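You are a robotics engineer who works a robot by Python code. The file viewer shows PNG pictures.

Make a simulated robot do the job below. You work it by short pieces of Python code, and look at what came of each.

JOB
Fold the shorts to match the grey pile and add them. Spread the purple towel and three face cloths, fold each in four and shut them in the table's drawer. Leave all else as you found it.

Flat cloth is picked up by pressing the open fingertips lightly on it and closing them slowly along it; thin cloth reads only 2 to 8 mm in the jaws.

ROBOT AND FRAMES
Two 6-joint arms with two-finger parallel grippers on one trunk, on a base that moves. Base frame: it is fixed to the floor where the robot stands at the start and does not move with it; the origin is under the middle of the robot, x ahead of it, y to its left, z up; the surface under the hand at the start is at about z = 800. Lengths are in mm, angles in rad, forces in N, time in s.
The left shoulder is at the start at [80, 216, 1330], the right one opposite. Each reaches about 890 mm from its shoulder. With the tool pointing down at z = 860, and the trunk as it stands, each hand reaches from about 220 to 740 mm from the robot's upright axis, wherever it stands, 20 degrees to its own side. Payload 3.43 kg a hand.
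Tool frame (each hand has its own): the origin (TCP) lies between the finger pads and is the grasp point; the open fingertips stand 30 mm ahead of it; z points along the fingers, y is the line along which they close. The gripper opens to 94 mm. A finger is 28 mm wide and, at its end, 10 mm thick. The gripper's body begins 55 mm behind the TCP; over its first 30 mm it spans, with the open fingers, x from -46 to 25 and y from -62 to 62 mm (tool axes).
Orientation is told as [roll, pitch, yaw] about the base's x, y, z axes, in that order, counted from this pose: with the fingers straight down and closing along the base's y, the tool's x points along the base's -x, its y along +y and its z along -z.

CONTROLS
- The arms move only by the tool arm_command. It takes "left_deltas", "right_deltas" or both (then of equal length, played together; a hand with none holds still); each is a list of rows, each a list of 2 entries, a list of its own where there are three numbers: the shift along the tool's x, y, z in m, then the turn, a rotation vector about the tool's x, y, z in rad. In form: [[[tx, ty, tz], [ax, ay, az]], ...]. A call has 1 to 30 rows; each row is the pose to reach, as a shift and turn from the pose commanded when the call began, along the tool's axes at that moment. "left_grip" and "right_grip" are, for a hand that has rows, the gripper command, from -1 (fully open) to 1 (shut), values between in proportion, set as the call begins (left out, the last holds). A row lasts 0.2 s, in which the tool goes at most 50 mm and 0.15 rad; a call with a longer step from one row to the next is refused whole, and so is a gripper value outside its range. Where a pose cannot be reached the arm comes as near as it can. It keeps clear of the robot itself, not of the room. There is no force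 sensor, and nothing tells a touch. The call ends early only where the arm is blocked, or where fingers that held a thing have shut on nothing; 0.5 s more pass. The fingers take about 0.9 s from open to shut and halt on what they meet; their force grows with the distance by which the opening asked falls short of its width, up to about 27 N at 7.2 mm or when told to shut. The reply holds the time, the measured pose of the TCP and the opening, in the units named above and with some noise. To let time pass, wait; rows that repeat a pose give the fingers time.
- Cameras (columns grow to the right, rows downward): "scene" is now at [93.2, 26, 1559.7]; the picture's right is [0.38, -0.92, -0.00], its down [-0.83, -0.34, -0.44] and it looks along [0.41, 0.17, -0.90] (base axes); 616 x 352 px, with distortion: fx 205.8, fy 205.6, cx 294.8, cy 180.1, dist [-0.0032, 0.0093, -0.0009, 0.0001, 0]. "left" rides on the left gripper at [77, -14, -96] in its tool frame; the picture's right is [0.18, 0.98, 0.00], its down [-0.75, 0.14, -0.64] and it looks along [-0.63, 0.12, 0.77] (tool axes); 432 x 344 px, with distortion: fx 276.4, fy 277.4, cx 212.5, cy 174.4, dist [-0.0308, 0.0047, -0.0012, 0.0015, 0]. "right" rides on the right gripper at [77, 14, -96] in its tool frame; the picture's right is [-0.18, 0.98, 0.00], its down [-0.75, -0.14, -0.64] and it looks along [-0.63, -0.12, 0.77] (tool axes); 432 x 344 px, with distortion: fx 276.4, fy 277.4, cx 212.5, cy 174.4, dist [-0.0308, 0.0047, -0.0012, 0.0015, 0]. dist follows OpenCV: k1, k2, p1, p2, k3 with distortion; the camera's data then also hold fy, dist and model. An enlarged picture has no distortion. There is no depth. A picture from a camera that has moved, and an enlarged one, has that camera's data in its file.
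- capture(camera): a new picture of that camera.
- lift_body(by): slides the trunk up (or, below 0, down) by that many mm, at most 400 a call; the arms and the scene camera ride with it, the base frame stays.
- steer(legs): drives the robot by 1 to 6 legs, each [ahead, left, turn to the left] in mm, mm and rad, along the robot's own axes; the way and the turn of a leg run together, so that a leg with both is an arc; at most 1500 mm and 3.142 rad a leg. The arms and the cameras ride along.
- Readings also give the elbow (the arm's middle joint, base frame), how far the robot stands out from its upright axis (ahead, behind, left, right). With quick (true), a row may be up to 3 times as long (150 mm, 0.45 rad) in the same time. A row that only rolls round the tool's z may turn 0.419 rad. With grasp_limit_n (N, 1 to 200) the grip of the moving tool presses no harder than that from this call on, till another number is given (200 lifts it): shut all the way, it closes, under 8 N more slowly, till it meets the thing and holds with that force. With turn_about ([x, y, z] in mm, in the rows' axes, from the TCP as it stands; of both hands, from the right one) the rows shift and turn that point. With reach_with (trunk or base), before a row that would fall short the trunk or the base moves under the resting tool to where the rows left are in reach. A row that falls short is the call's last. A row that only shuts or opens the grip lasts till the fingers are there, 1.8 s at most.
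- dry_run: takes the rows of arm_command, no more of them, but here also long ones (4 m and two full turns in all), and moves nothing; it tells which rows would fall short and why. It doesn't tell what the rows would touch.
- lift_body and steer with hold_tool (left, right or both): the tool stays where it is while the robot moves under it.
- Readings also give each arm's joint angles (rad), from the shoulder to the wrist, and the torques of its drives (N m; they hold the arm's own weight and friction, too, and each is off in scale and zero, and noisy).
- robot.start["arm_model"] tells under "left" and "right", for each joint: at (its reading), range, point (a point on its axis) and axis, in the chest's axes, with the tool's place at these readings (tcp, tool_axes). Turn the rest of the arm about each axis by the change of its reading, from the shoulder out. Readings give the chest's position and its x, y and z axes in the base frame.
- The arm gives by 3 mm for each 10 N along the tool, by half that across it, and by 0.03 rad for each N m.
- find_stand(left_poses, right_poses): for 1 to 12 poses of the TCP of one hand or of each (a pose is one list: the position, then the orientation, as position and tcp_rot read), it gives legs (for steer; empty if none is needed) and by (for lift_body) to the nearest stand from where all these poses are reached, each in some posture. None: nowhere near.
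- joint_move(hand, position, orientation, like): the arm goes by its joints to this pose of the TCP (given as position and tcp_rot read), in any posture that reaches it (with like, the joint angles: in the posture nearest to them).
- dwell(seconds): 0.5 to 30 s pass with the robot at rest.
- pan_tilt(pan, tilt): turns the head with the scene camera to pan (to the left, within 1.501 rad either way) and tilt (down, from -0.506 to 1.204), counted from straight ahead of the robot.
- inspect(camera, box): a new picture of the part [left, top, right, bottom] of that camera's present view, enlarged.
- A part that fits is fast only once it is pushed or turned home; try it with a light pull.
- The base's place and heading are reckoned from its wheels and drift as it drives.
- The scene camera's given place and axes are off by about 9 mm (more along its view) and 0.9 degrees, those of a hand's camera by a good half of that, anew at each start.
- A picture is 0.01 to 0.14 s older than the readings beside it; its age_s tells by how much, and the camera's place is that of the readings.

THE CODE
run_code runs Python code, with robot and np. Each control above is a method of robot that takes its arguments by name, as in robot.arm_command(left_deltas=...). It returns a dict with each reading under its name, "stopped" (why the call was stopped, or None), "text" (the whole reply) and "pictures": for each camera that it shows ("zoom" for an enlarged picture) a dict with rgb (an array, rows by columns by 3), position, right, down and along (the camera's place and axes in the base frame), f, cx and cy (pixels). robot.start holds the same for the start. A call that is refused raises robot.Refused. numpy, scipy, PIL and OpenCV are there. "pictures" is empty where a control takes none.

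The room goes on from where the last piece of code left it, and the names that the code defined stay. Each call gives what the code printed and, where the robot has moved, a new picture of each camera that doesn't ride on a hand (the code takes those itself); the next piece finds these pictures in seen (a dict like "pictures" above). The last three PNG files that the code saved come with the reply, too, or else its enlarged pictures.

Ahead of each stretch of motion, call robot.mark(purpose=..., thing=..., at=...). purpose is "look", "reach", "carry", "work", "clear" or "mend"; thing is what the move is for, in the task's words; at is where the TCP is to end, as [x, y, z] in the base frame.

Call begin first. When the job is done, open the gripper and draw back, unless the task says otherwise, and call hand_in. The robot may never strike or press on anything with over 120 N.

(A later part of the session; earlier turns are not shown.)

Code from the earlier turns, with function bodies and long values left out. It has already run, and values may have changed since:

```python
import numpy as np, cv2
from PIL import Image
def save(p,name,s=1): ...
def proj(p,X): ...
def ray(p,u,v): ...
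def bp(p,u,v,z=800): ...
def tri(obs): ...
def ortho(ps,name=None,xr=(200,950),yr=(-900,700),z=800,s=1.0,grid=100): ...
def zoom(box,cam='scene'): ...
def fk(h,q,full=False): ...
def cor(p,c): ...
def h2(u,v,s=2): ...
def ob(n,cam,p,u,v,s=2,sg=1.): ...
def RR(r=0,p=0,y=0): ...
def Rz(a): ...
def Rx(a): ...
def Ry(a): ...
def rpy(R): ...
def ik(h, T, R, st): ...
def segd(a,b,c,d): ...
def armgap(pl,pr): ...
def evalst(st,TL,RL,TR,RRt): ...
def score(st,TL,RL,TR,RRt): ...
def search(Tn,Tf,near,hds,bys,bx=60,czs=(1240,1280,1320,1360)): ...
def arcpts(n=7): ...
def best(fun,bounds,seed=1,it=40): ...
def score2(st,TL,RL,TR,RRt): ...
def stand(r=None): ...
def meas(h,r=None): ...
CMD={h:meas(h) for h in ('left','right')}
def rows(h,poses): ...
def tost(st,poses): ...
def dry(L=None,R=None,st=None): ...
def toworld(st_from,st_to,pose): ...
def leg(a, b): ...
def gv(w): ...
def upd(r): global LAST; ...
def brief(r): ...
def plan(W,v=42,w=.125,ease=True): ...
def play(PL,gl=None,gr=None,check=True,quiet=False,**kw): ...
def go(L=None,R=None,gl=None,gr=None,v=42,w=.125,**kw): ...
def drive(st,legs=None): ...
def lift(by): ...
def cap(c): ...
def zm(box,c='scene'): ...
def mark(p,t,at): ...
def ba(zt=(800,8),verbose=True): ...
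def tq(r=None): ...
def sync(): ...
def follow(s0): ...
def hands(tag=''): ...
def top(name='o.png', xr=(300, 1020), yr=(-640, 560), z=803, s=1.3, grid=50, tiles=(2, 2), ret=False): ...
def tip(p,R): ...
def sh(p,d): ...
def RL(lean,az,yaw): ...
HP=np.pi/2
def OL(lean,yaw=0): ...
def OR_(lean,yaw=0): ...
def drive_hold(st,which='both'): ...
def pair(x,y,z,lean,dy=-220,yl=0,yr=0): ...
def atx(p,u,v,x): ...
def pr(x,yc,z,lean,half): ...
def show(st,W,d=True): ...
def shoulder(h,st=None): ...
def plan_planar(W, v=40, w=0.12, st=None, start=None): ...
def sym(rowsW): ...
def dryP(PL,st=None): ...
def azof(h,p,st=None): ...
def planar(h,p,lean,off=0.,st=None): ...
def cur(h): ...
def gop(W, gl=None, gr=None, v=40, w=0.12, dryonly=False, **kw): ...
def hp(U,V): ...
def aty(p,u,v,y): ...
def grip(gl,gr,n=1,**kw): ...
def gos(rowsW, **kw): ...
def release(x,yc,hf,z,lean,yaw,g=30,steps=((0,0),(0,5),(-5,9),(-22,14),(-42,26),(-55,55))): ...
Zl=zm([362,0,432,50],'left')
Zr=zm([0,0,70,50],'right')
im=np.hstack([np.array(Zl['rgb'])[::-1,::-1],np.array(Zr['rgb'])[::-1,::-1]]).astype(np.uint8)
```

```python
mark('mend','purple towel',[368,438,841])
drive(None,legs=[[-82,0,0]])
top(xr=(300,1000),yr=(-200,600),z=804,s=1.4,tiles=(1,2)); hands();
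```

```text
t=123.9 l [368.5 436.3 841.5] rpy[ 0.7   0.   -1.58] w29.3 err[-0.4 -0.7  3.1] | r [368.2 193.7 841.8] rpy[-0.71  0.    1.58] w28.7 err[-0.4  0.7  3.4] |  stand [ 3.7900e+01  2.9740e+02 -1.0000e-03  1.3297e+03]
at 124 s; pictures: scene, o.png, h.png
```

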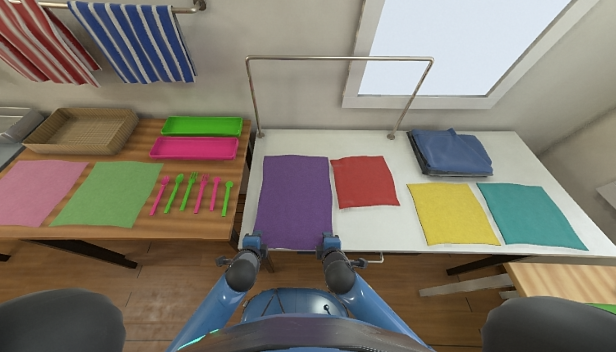

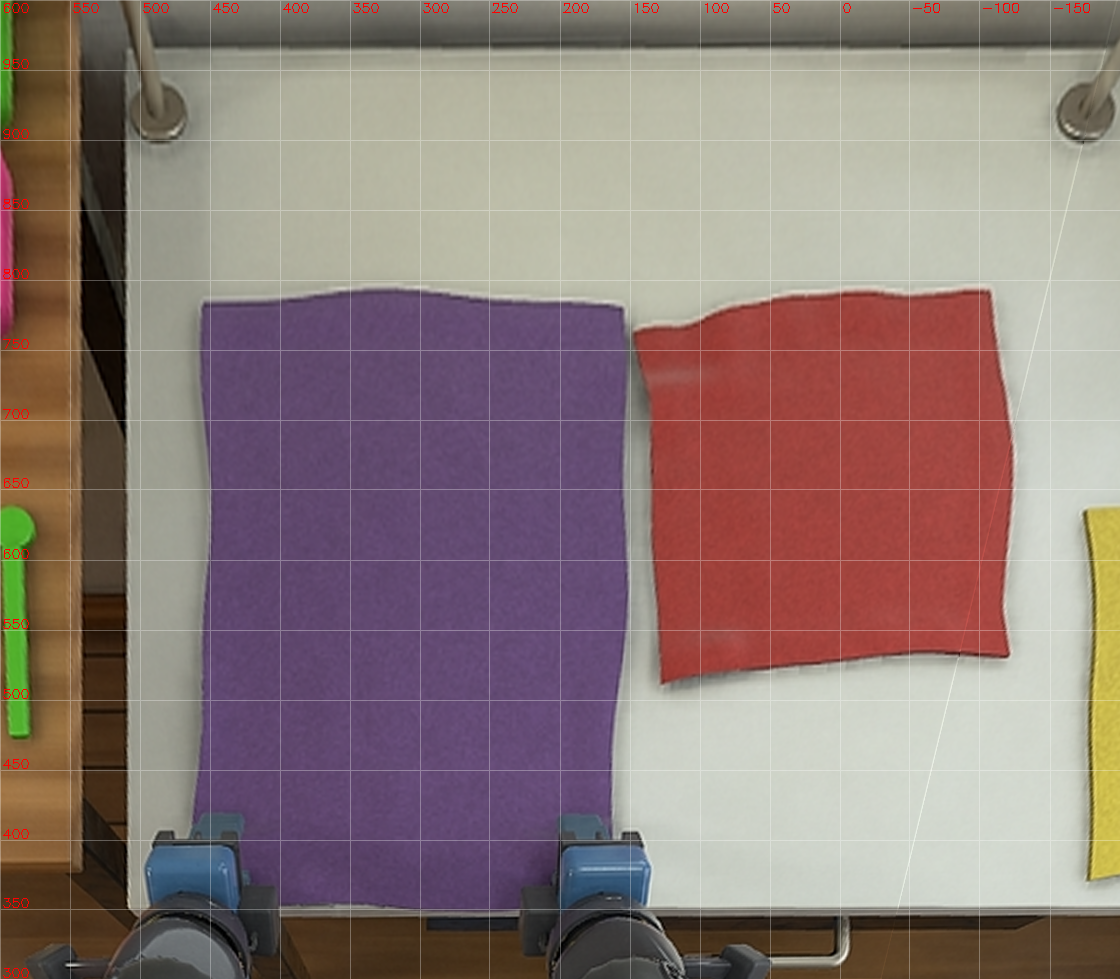

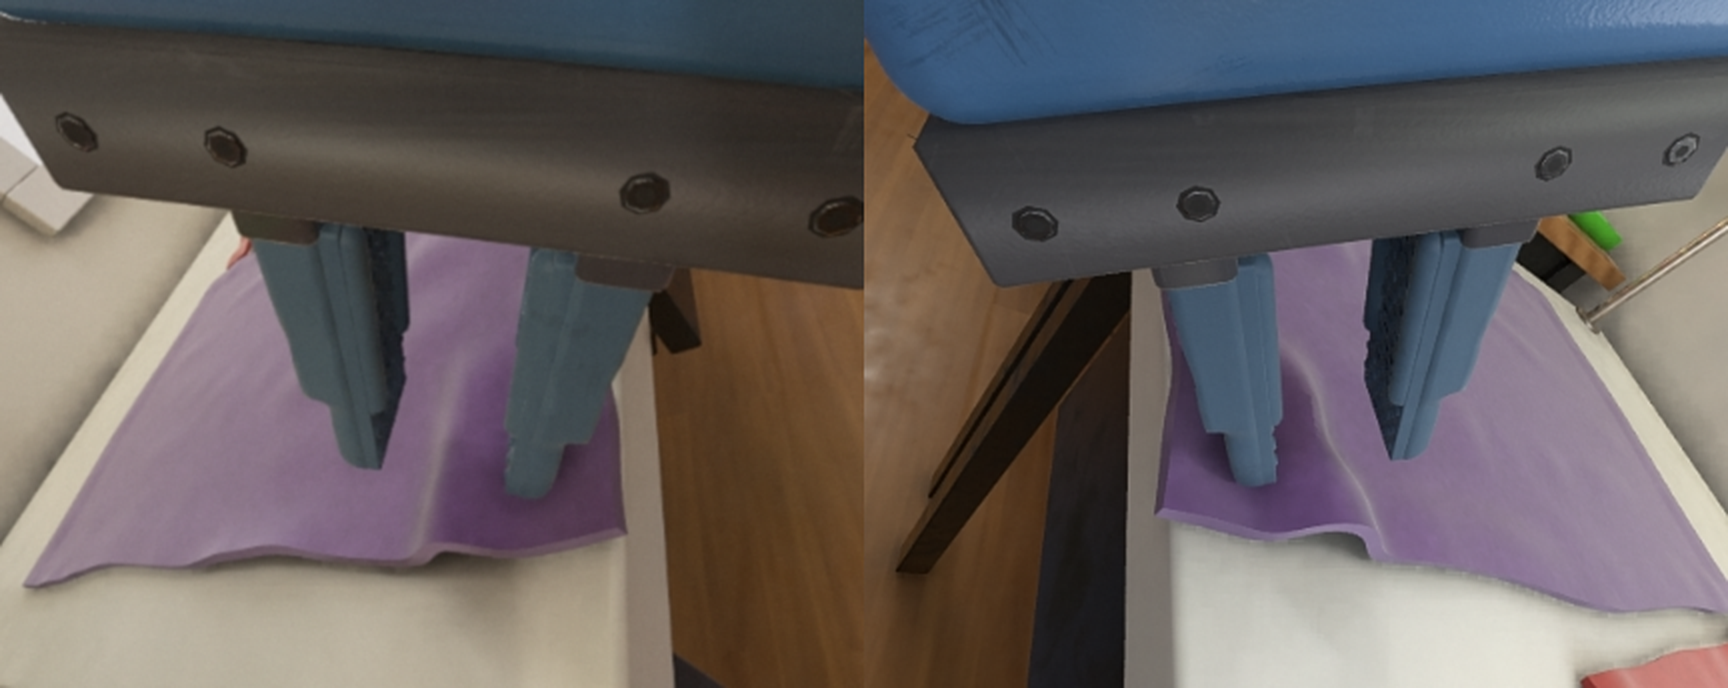

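```python
mark('reach','purple towel',[568,435,862])
go([tip([385,438,850],OL(.68)),tip([480,436,865],OL(.3)),tip([568,435,835],OL(0))],[tip([385,194,850],OR_(.68)),tip([480,182,865],OR_(.3)),tip([568,175,835],OR_(0))],gl=60,gr=60)
raw,ps=top(xr=(300,900),yr=(100,550),z=804,s=2,tiles=(2,1),ret=True); l,r=hands()
```

```text
t=126.6 l [569.1 432.9 866.4] rpy[ 0.   -0.   -1.57] w60.3 err[ 1.1 -2.1  2.4] | r [569.  176.8 867.1] rpy[-0.01  0.    1.58] w59.6 err[1.  1.8 3.1] |  stand [ 3.9300e+01  2.9750e+02 -1.0000e-03  1.3297e+03]
at 127 s; pictures: scene, o.png, h.png
```

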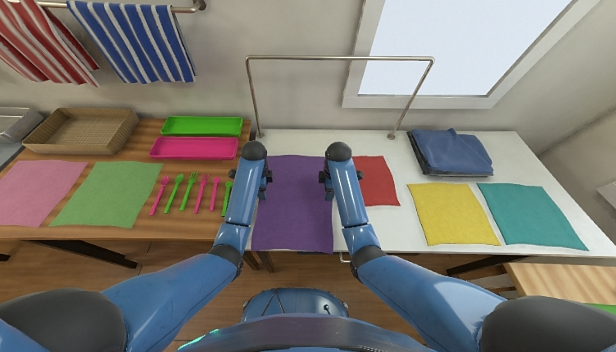

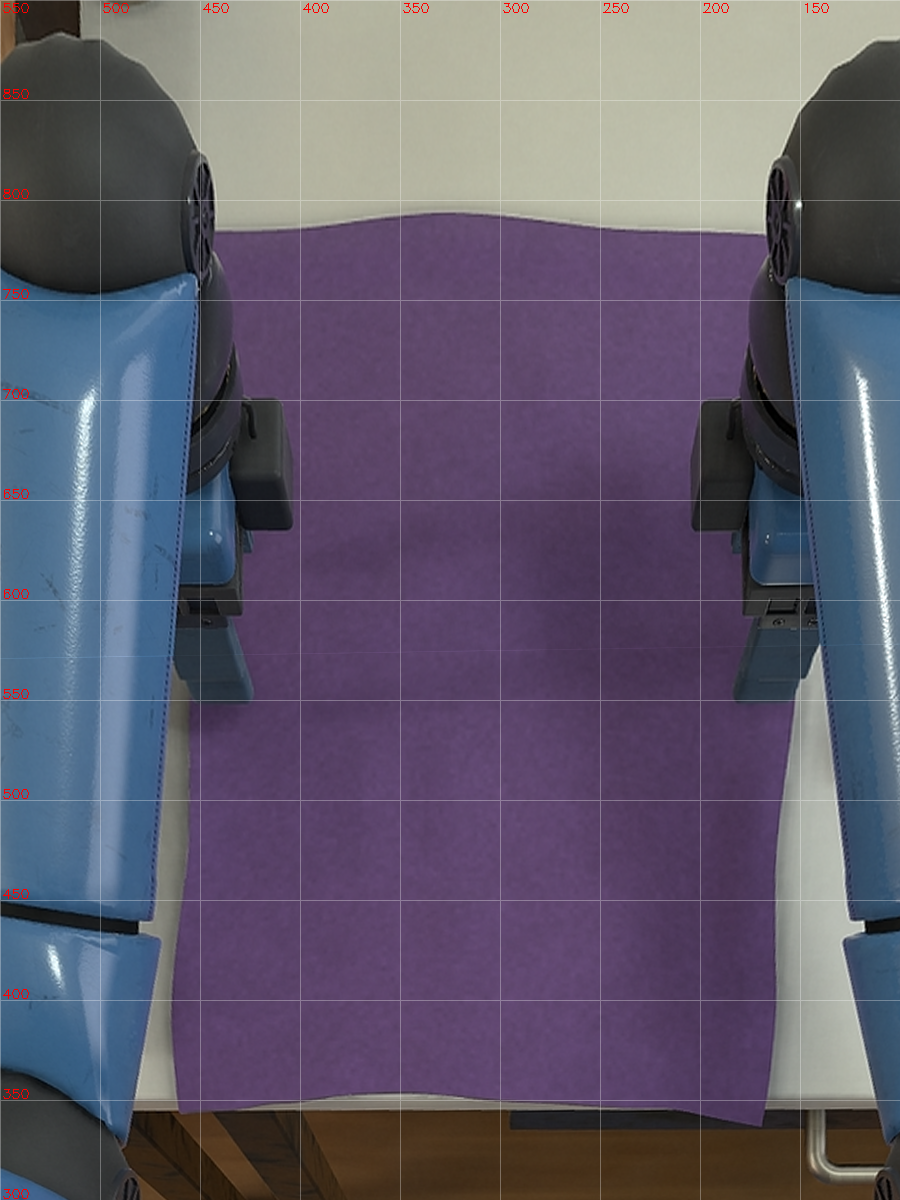

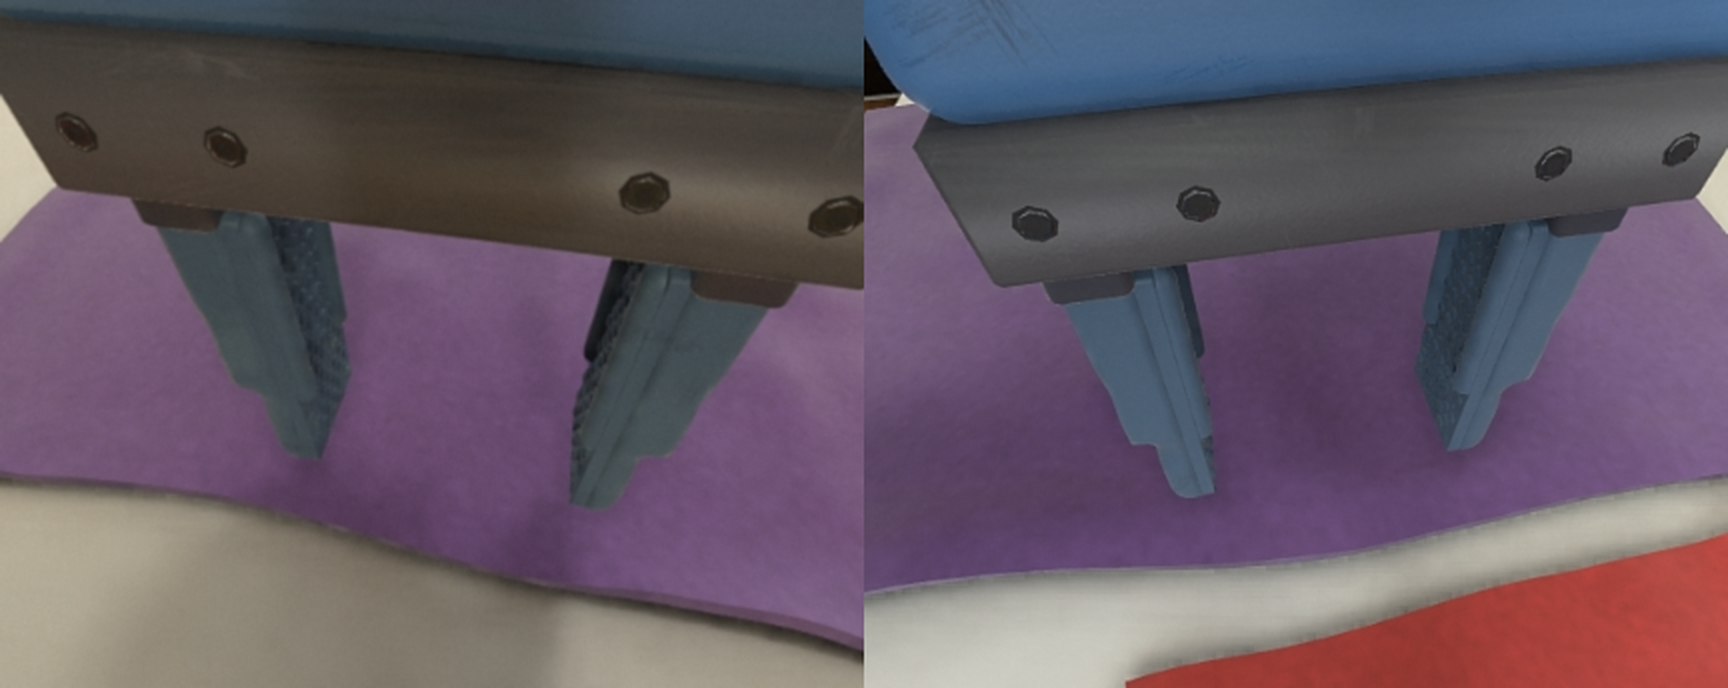

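```python
sync()
def duo(c,z,psi,half,ll,lr=None):
    lr=ll if lr is None else lr
    n=np.array([-np.sin(psi),np.cos(psi)]); c=np.array(c,float)
    return tip([*(c+half*n),z],OL(ll,psi)),tip([*(c-half*n),z],OR_(lr,psi))
psi=1.0; u=np.array([np.cos(psi),np.sin(psi)]); E=np.array([488,254.])
WT=[duo((564,305),830,0,128,0),duo((565,305),930,.05,128,.35),duo((575,325),1035,.4,128,.75),duo(E+205*u,1022,psi,128,.85),duo(E+188*u,998,psi,128,.85),duo(E+95*u,905,psi,128,.72),duo(E+25*u,840,psi,128,.62,.7),duo(E,826,psi,128,.6,.7)]
show(stand(),WT)
```

```text
[564. 433. 830.] [0.1, 0.1, 159.73, 156.76, 126.0, 993.5]
    [559. 433. 930.] [0.1, 0.12, 273.48, 260.29, 126.0, 979.11]
    [ 525.  443. 1035.] [0.1, 0.31, 368.02, 298.89, 126.0, 972.76]
    [ 491.  496. 1022.] [-0.04, 0.55, 326.96, 152.36, 89.14, 973.4]
    [482. 481. 998.] [-0.03, 0.58, 316.11, 156.59, 83.69, 970.4]
    [432. 403. 905.] [-0.07, 0.54, 269.44, 171.41, 58.85, 966.99]
    [394. 344. 840.] [-0.04, 0.45, 225.46, 170.26, 41.33, 967.1]
    [380. 323. 826.] [-0.04, 0.39, 211.67, 171.63, 33.1, 967.74]
left hand would fall short: row 4, 5, 6, 7, 8 (row 4: joint 5 at its end (1 is at the shoulder); short by 8.0 mm and 0.105 rad; the last pose is in reach with the trunk moved by 50.0 mm; with reach_with the robot looks for a place from which the rows are in re
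at 127 s; pictures: scene
```

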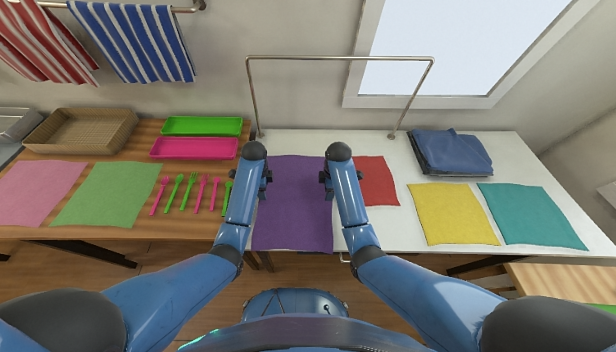

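```python
def duo(c,z,psi,half,ll,lr=None,sl=0,sr=0):
    lr=ll if lr is None else lr
    n=np.array([-np.sin(psi),np.cos(psi)]); c=np.array(c,float)
    return tip([*(c+half*n),z],Rz(psi)@Ry(-ll)@Rx(-sl)@RR(0,0,-HP)),tip([*(c-half*n),z],Rz(psi)@Ry(-lr)@Rx(sr)@RR(0,0,HP))
WT=[duo((564,305),830,0,128,0),duo((565,305),930,.05,128,.35),duo((575,325),1035,.4,128,.75,sl=.1),duo(E+205*u,1022,psi,128,.85,sl=.25),duo(E+188*u,998,psi,128,.85,sl=.25),duo(E+95*u,905,psi,128,.75,sl=.25),duo(E+25*u,842,psi,128,.7,.7,sl=.22),duo(E,828,psi,128,.7,.7,sl=.22),duo(E-45*u,855,psi,128,.7,.7,sl=.3)]
show(stand(),WT)
def pinch(L=None,R=None,thing='',lim=7):
    at=(L or R)[0]
    mark('reach',thing,at); go([L] if L else None,[R] if R else None,v=16)
    mark('work',thing,at); grip(0 if L else None,0 if R else None,n=2,grasp_limit_n=lim)
pinch(([565,433,831],OL(0)),([562,177,831],OR_(0)),'purple towel'); hands();
```

```text
[564. 433. 830.] [0.1, 0.1, 159.73, 156.76, 126.0, 993.5]
    [559. 433. 930.] [0.1, 0.12, 273.48, 260.29, 126.0, 979.11]
    [ 525.  443. 1035.] [0.11, 0.31, 383.17, 298.89, 128.9, 970.06]
    [ 491.  496. 1022.] [0.13, 0.55, 375.53, 152.36, 133.18, 966.06]
    [482. 481. 998.] [0.18, 0.58, 362.96, 156.59, 129.66, 965.52]
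    [432. 403. 905.] [0.17, 0.56, 305.81, 171.98, 96.52, 966.48]
    [394. 344. 842.] [0.14, 0.46, 246.49, 171.47, 56.63, 965.66]
    [380. 323. 828.] [0.12, 0.4, 227.88, 172.9, 39.33, 965.52]
    [356. 285. 855.] [0.05, 0.37, 237.34, 205.34, 12.37, 965.76]
left hand would fall short: row 8, 9 (row 8: the arm would meet the robot's body; short by 30.0 mm and 0.0 rad; no clear posture reaches the last pose from here; it does with the base -71.0 mm ahead and -71.0 to the left; it does with the tool turned by [-0.36
t=127.7 l [565.9 432.6 833.6] rpy[ 0.    0.   -1.57] w60.3 err[ 0.9 -0.4  2.6] | r [563.1 177.8 834. ] rpy[-0.    0.    1.56] w59.6 err[1.1 0.8 3. ] |  stand [ 3.810e+01  2.975e+02 -1.000e-03  1.330e+03] 
t=131.9 l [565.5 432.2 833.6] rpy[ 0.    0.   -1.57] w17.4 err[ 0.5 -0.8  2.6] | r [562.7 177.8 834.1] rpy[0.   0.   1.57] w16.4 err[0.7 0.8 3.1] |  stand [ 3.8000e+01  2.9740e+02 -1.0000e-03  1.3297e+03]
at 132 s; pictures: scene, h.png
```

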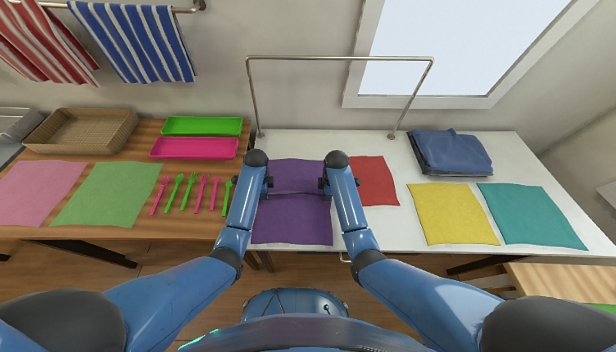

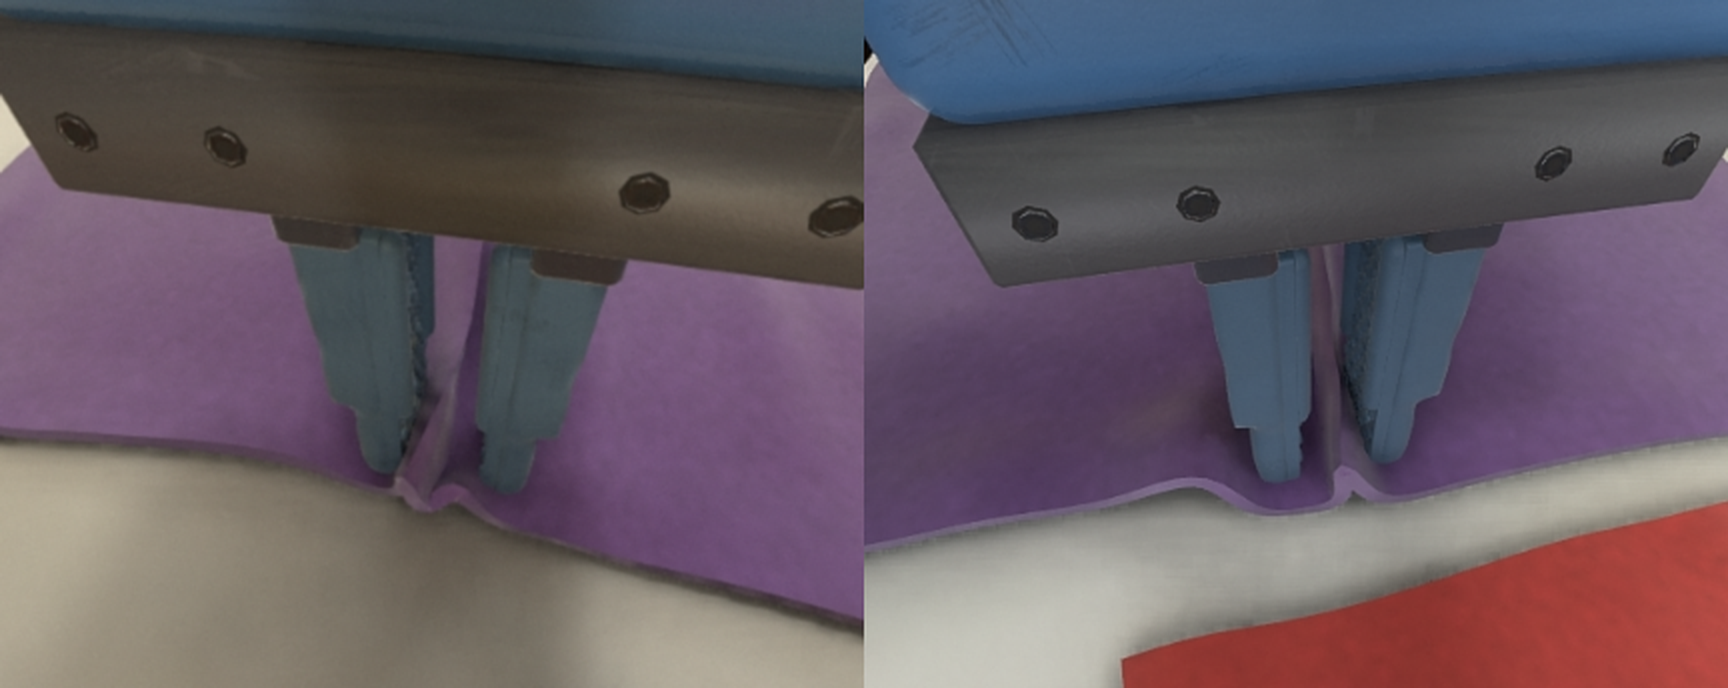

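```python
play({'left':[sh(CMD['left'],(0,0,1.2))]*3,'right':[sh(CMD['right'],(0,0,1.4))]*3},0,0,check=False,grasp_limit_n=200); hands()
SE=(38,172,0,1329.7)
show(SE,WT[3:])
```

```text
t=133.1 l [565.5 431.3 834.3] rpy[ 0.   -0.   -1.57] w6.4 err[ 0.5 -1.7  2.1] | r [562.5 178.3 834.7] rpy[ 0.   -0.01  1.57] w6.2 err[0.5 1.3 2.3] |  stand [ 3.8400e+01  2.9730e+02 -1.0000e-03  1.3297e+03] 
    [ 491.  496. 1022.] [0.04, 0.73, 402.67, 108.32, 133.18, 965.71]
    [482. 481. 998.] [0.07, 0.75, 395.14, 115.39, 133.18, 967.74]
    [432. 403. 905.] [0.2, 0.72, 356.93, 144.51, 133.18, 981.64]
    [394. 344. 842.] [0.36, 0.71, 308.31, 156.2, 123.17, 982.63]
    [380. 323. 828.] [0.33, 0.66, 293.55, 162.65, 114.89, 977.07]
    [356. 285. 855.] [0.22, 0.61, 313.32, 204.26, 114.68, 971.21]
every row is in reach
at 133 s; pictures: scene, h.png
```

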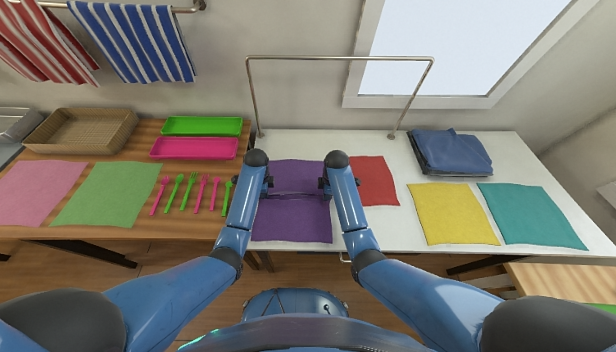

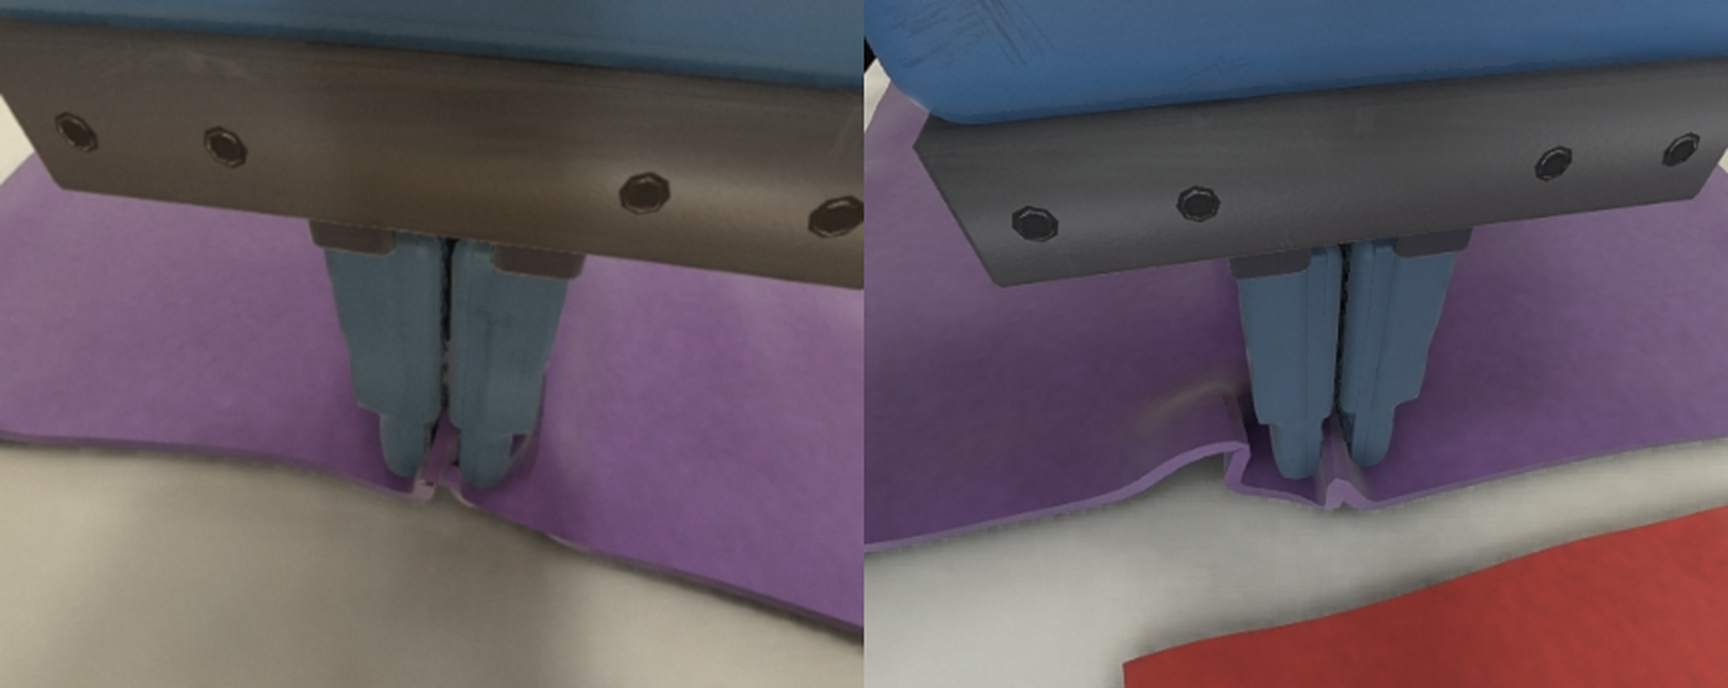

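```python
top(xr=(300,900),yr=(100,550),z=804,s=2,tiles=(2,1))
save(zm([255,175,335,215]),'z1.png',2)
```

```text
at 133 s; pictures: o.png, z1.png
```

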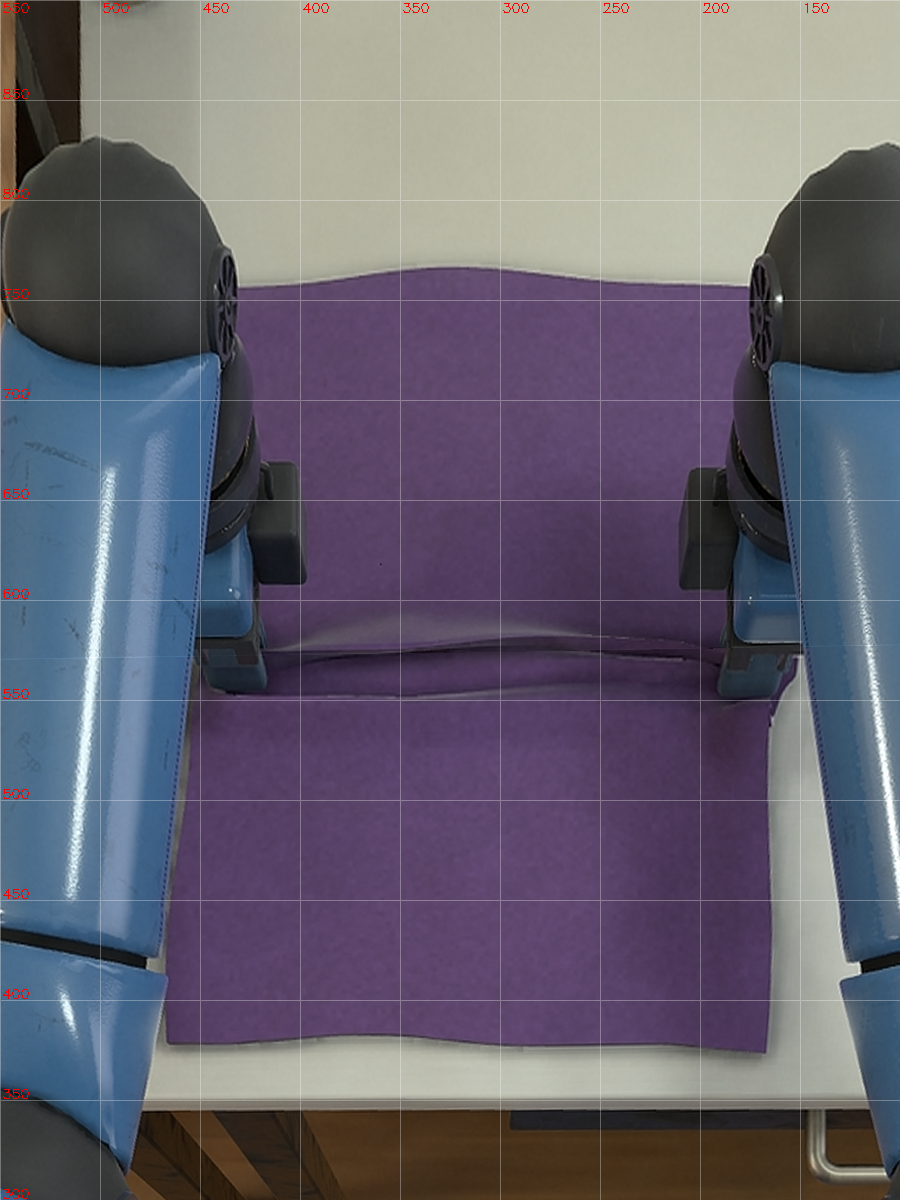

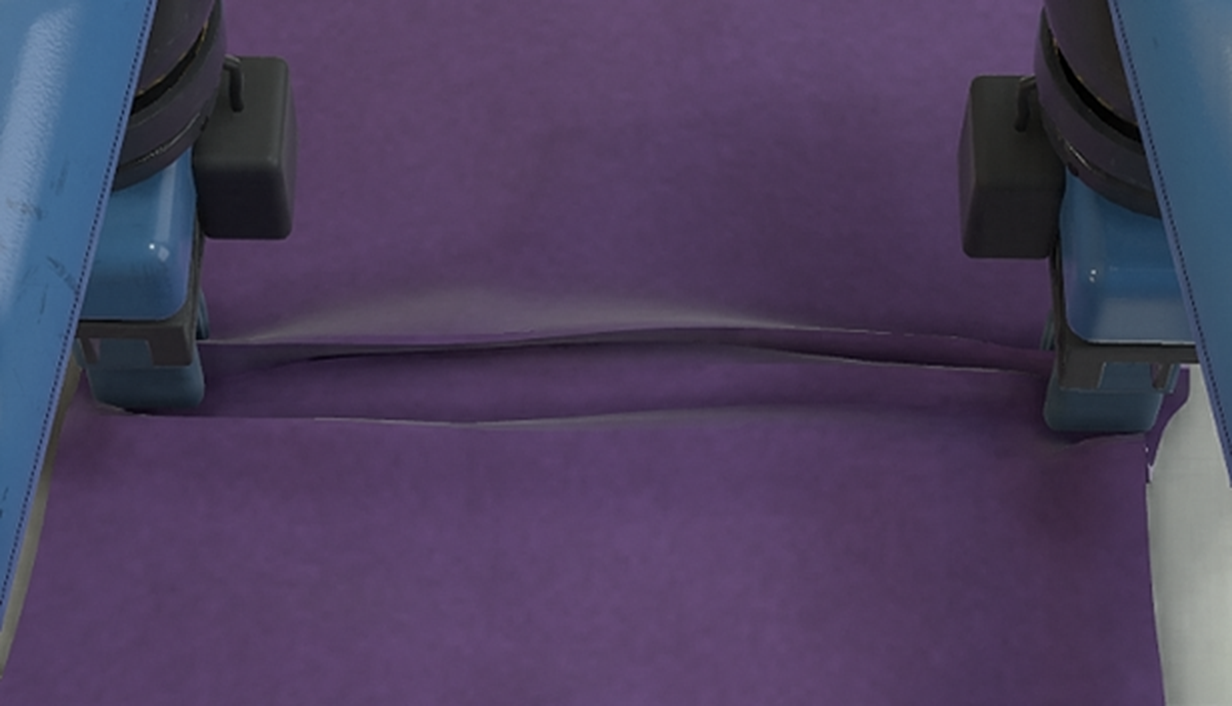

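```python
psi=1.2; u=np.array([np.cos(psi),np.sin(psi)]); E=np.array([515,212.])
W1=[duo((564,305),830,0,127,0),duo((565,305),930,.05,127,.35),duo((580,345),1040,.5,127,.78,sl=.15),duo(E+250*u,1030,psi,127,.85,sl=.4,sr=-.1)]
W2=[duo(E+215*u,1003,psi,127,.85,sl=.38),duo(E+180*u,975,psi,127,.83,sl=.35),duo(E+95*u,895,psi,127,.78,sl=.25),duo(E+25*u,838,psi,127,.72,sl=.15),duo(E,826,psi,127,.7,sl=.12)]
show(stand(),W1); show(SE,W1[-1:]+W2+[duo(E-45*u,855,psi,127,.7,sl=.2)])
```

```text
[564. 432. 830.] [0.1, 0.1, 158.84, 155.78, 124.0, 993.89]
    [559. 432. 930.] [0.1, 0.12, 272.48, 259.28, 124.0, 979.37]
    [ 519.  456. 1040.] [0.08, 0.36, 393.07, 279.08, 128.33, 968.53]
    [ 487.  491. 1030.] [0.13, 0.6, 375.64, 118.92, 112.91, 966.1]
every row is in reach
    [ 487.  491. 1030.] [0.03, 0.78, 408.18, 70.88, 131.31, 965.96]
    [ 475.  458. 1003.] [0.07, 0.68, 395.7, 74.82, 134.76, 968.05]
    [462. 426. 975.] [0.13, 0.65, 377.38, 88.77, 129.97, 969.48]
    [431. 347. 895.] [0.18, 0.51, 304.57, 106.43, 83.36, 968.25]
    [406. 281. 838.] [0.06, 0.39, 240.52, 111.71, 41.85, 965.58]
    [397. 258. 826.] [0.02, 0.36, 222.67, 115.79, 28.12, 965.62]
    [380. 216. 855.] [-0.05, 0.35, 233.89, 149.16, 17.22, 966.23]
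left hand would fall short: row 7 (row 7: joint 5 at its end (1 is at the shoulder); short by 29.0 mm and 0.035 rad; no clear posture reaches the last pose from here; it does with the base -100.0 mm ahead and 0.0 to the left; it does with the tool turned by [-
at 133 s; pictures: scene
```

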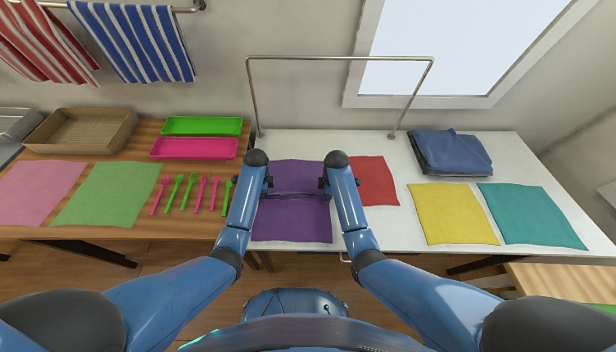

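```python
W1[-1]=duo(E+250*u,1030,psi,127,.85,sl=.5,sr=-.1)
mark('work','purple towel',W1[-1][0][0])
go([w[0] for w in W1],[w[1] for w in W1],v=32)
hands('a')
SE=(35,172,0,1329.7)
drive_hold(SE)
hands(); save(zm([180,110,360,260]),'z1.png',2)
```

```text
t=136.7 l [ 468.9  477.9 1046.4] rpy[ 0.92 -0.32 -0.77] w6.2 err[ 1.6 -0.3 -0.4] | r [ 714.9  379.8 1049. ] rpy[-0.85  0.06  2.69] w6.2 err[ 1.5 -0.  -0. ] |  stand [ 3.9500e+01  2.9750e+02 -1.0000e-03  1.3296e+03] 
t=140.9 l [ 469.1  479.4 1046. ] rpy[ 0.92 -0.32 -0.76] w6.2 err[ 1.8  1.2 -0.8] | r [ 715.2  381.5 1048.6] rpy[-0.85  0.06  2.7 ] w6.2 err[ 1.8  1.7 -0.4] |  stand [3.5200e+01 1.7270e+02 2.0000e-03 1.3297e+03]
at 142 s; pictures: scene, ha.png, h.png, z1.png
```

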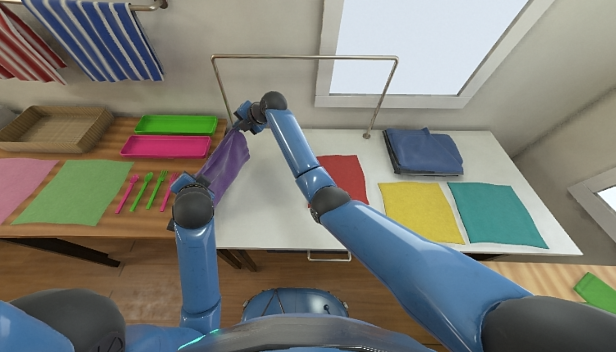

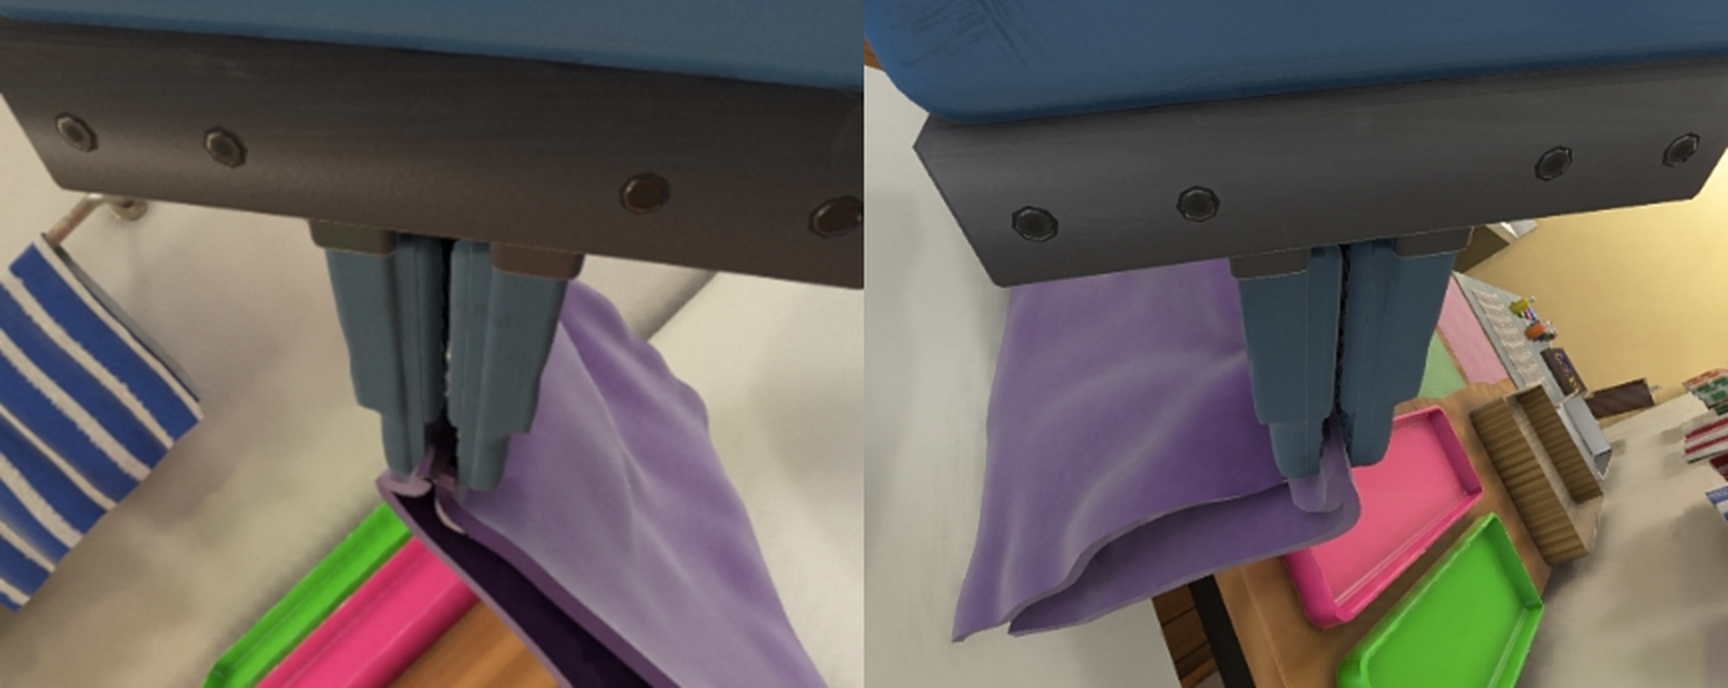

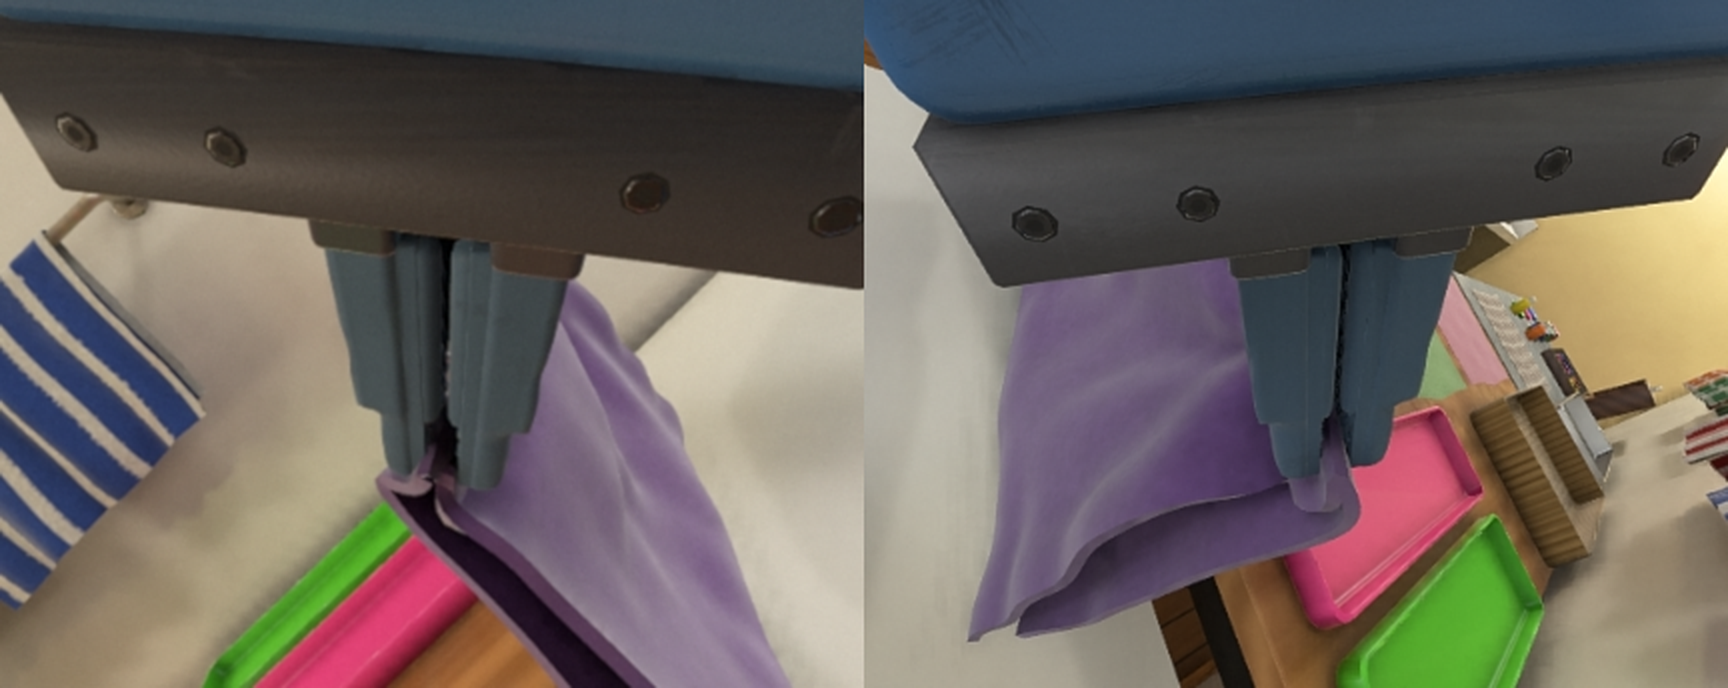

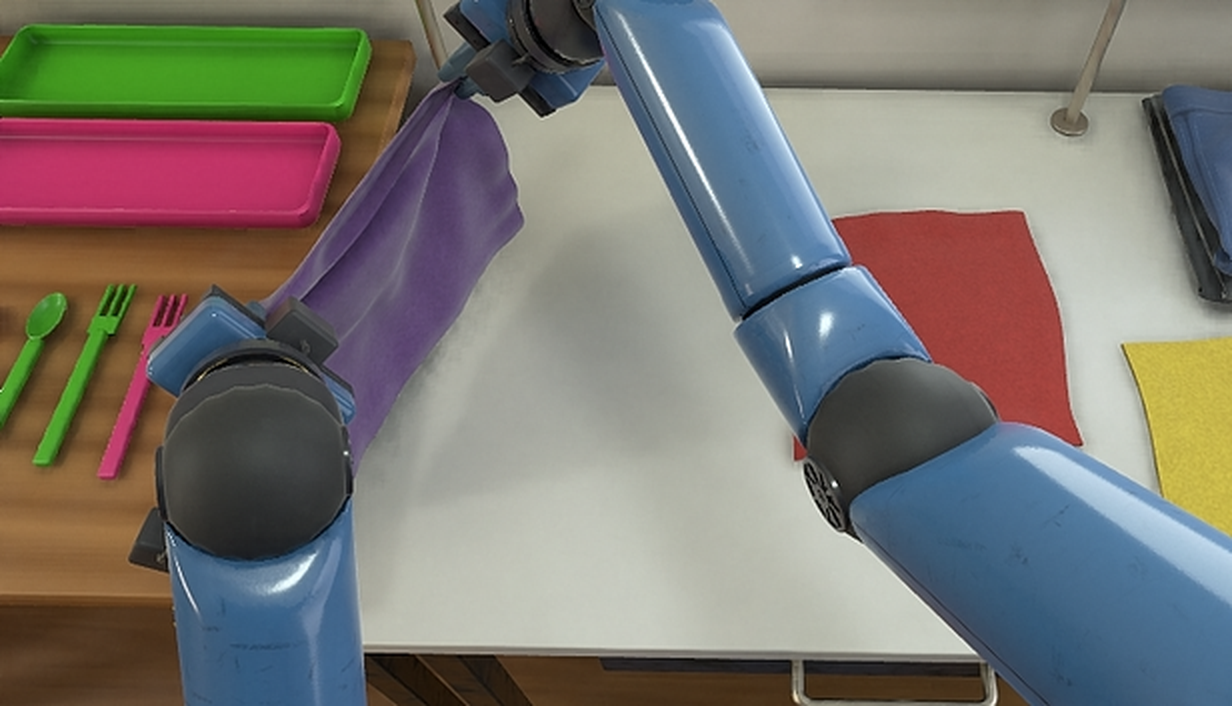

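```python
W2=[duo(E+232*u,1014,psi,127,.85,sl=.46),duo(E+205*u,997,psi,128,.85,sl=.42),duo(E+172*u,972,psi,128,.83,sl=.36),duo(E+95*u,897,psi,129,.78,sl=.28),duo(E+25*u,836,psi,129,.72,sl=.24),duo(E,822,psi,129,.7,sl=.22)]
mark('work','purple towel',W2[-1][0][0])
go([w[0] for w in W2],[w[1] for w in W2],v=26)
hands(); top(xr=(300,850),yr=(50,550),z=808,s=2,tiles=(2,1))
```

```text
t=145.2 l [382.2 243.2 844.4] rpy[ 0.72 -0.17 -0.52] w6.2 err[-0.1 -0.8  0.8] | r [627.4 147.9 843.5] rpy[-0.71 -0.    2.78] w6.2 err[-1.1  0.1 -0.7] |  stand [3.5100e+01 1.7150e+02 2.0000e-03 1.3297e+03]
at 145 s; pictures: scene, h.png, o.png
```

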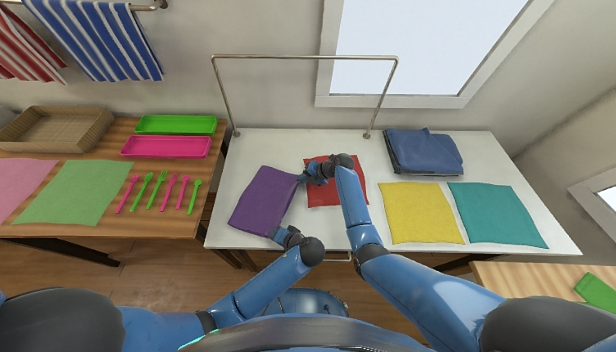

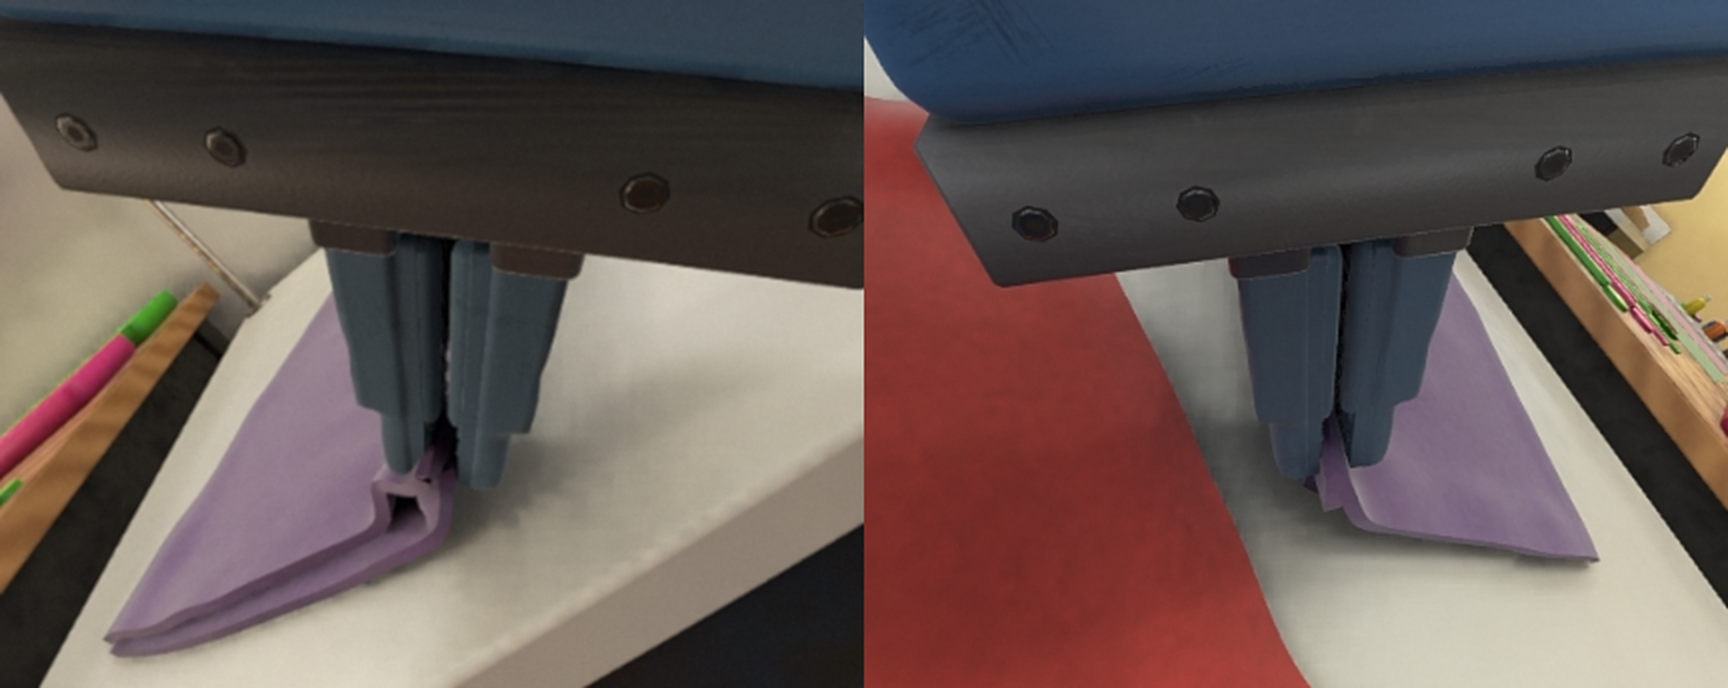

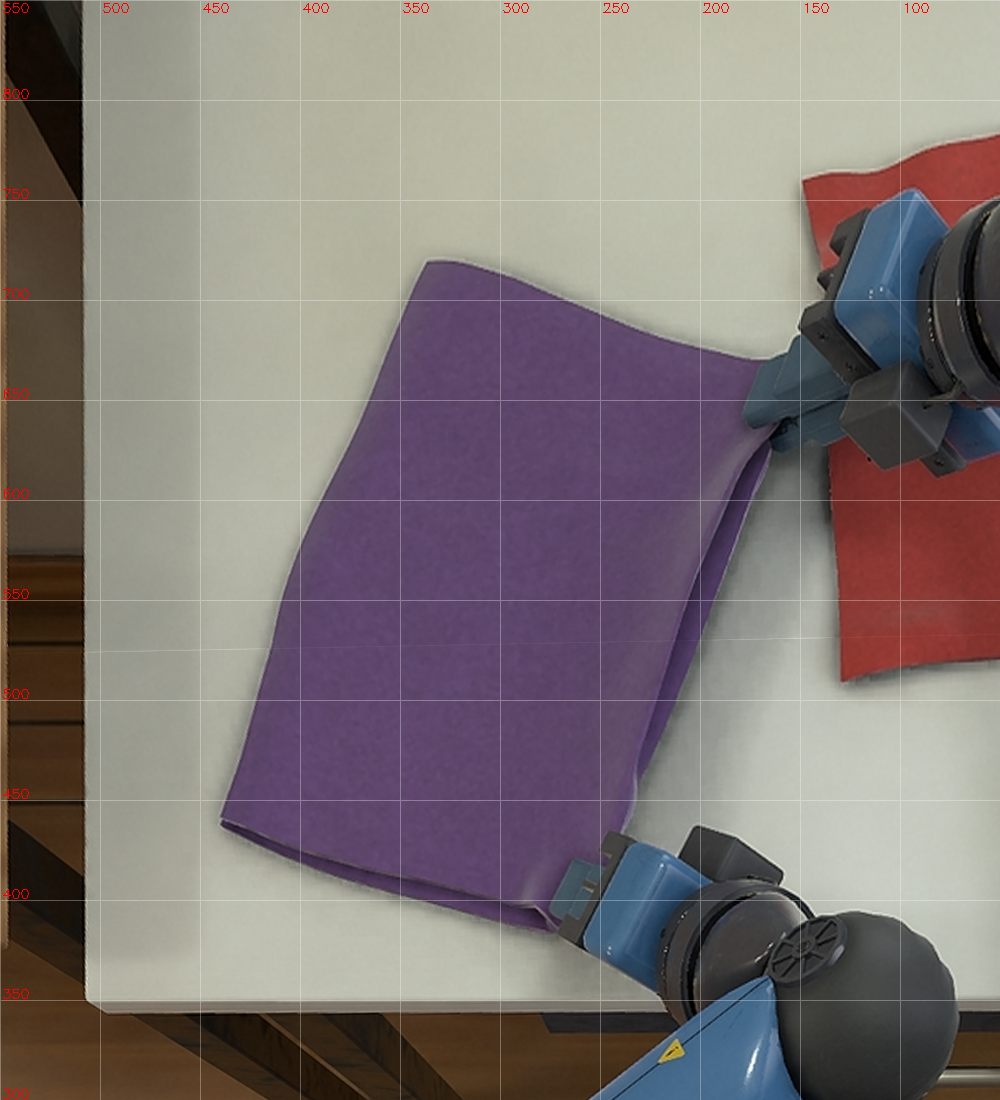

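```python
mark('clear','purple towel',[370,215,880])
Wr=[duo(E+a*u,z,psi,129,.7,sl=s) for a,z,s in [(-3,823,.22),(-7,827,.22),(-12,831,.23),(-24,838,.25),(-32,855,.28),(-30,880,.32)]]
play({'left':[w[0] for w in Wr],'right':[w[1] for w in Wr]},30,30)
mark('reach','red face cloth',[638,112,862])
go([tip([500,170,885],Rz(.5)@Ry(-.4)@Rx(-.15)@RR(0,0,-HP)),tip([638,112,835],OL(0,.1))],[tip([650,10,885],OR_(.35,.55)),tip([660,-100,835],OR_(0,.1))],gl=76,gr=76)
top(xr=(300,850),yr=(-200,550),z=805,s=1.8,tiles=(2,2)); hands();
```

```text
Traceback (most recent call last):
  File "code73", line 4, in <module>
    play({'left':[w[0] for w in Wr],'right':[w[1] for w in Wr]},30,30)
    ~~~~^^^^^^^^^^^^^^^^^^^^^^^^^^^^^^^^^^^^^^^^^^^^^^^^^^^^^^^^^^^^^^
  File "code14", line 34, in play
    if 'every row is in reach' not in txt: raise RuntimeError(txt)
                                           ^^^^^^^^^^^^^^^^^^^^^^^
RuntimeError: left hand would fall short: row 6 (row 6: the arm would meet the robot's body; short by 27.0 mm and 0.052 rad; the last pose is in reach with the trunk moved by 100.0 mm; with reach_with the robot looks for a place from which the rows are in reach)
at 145 s; pictures: scene
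```

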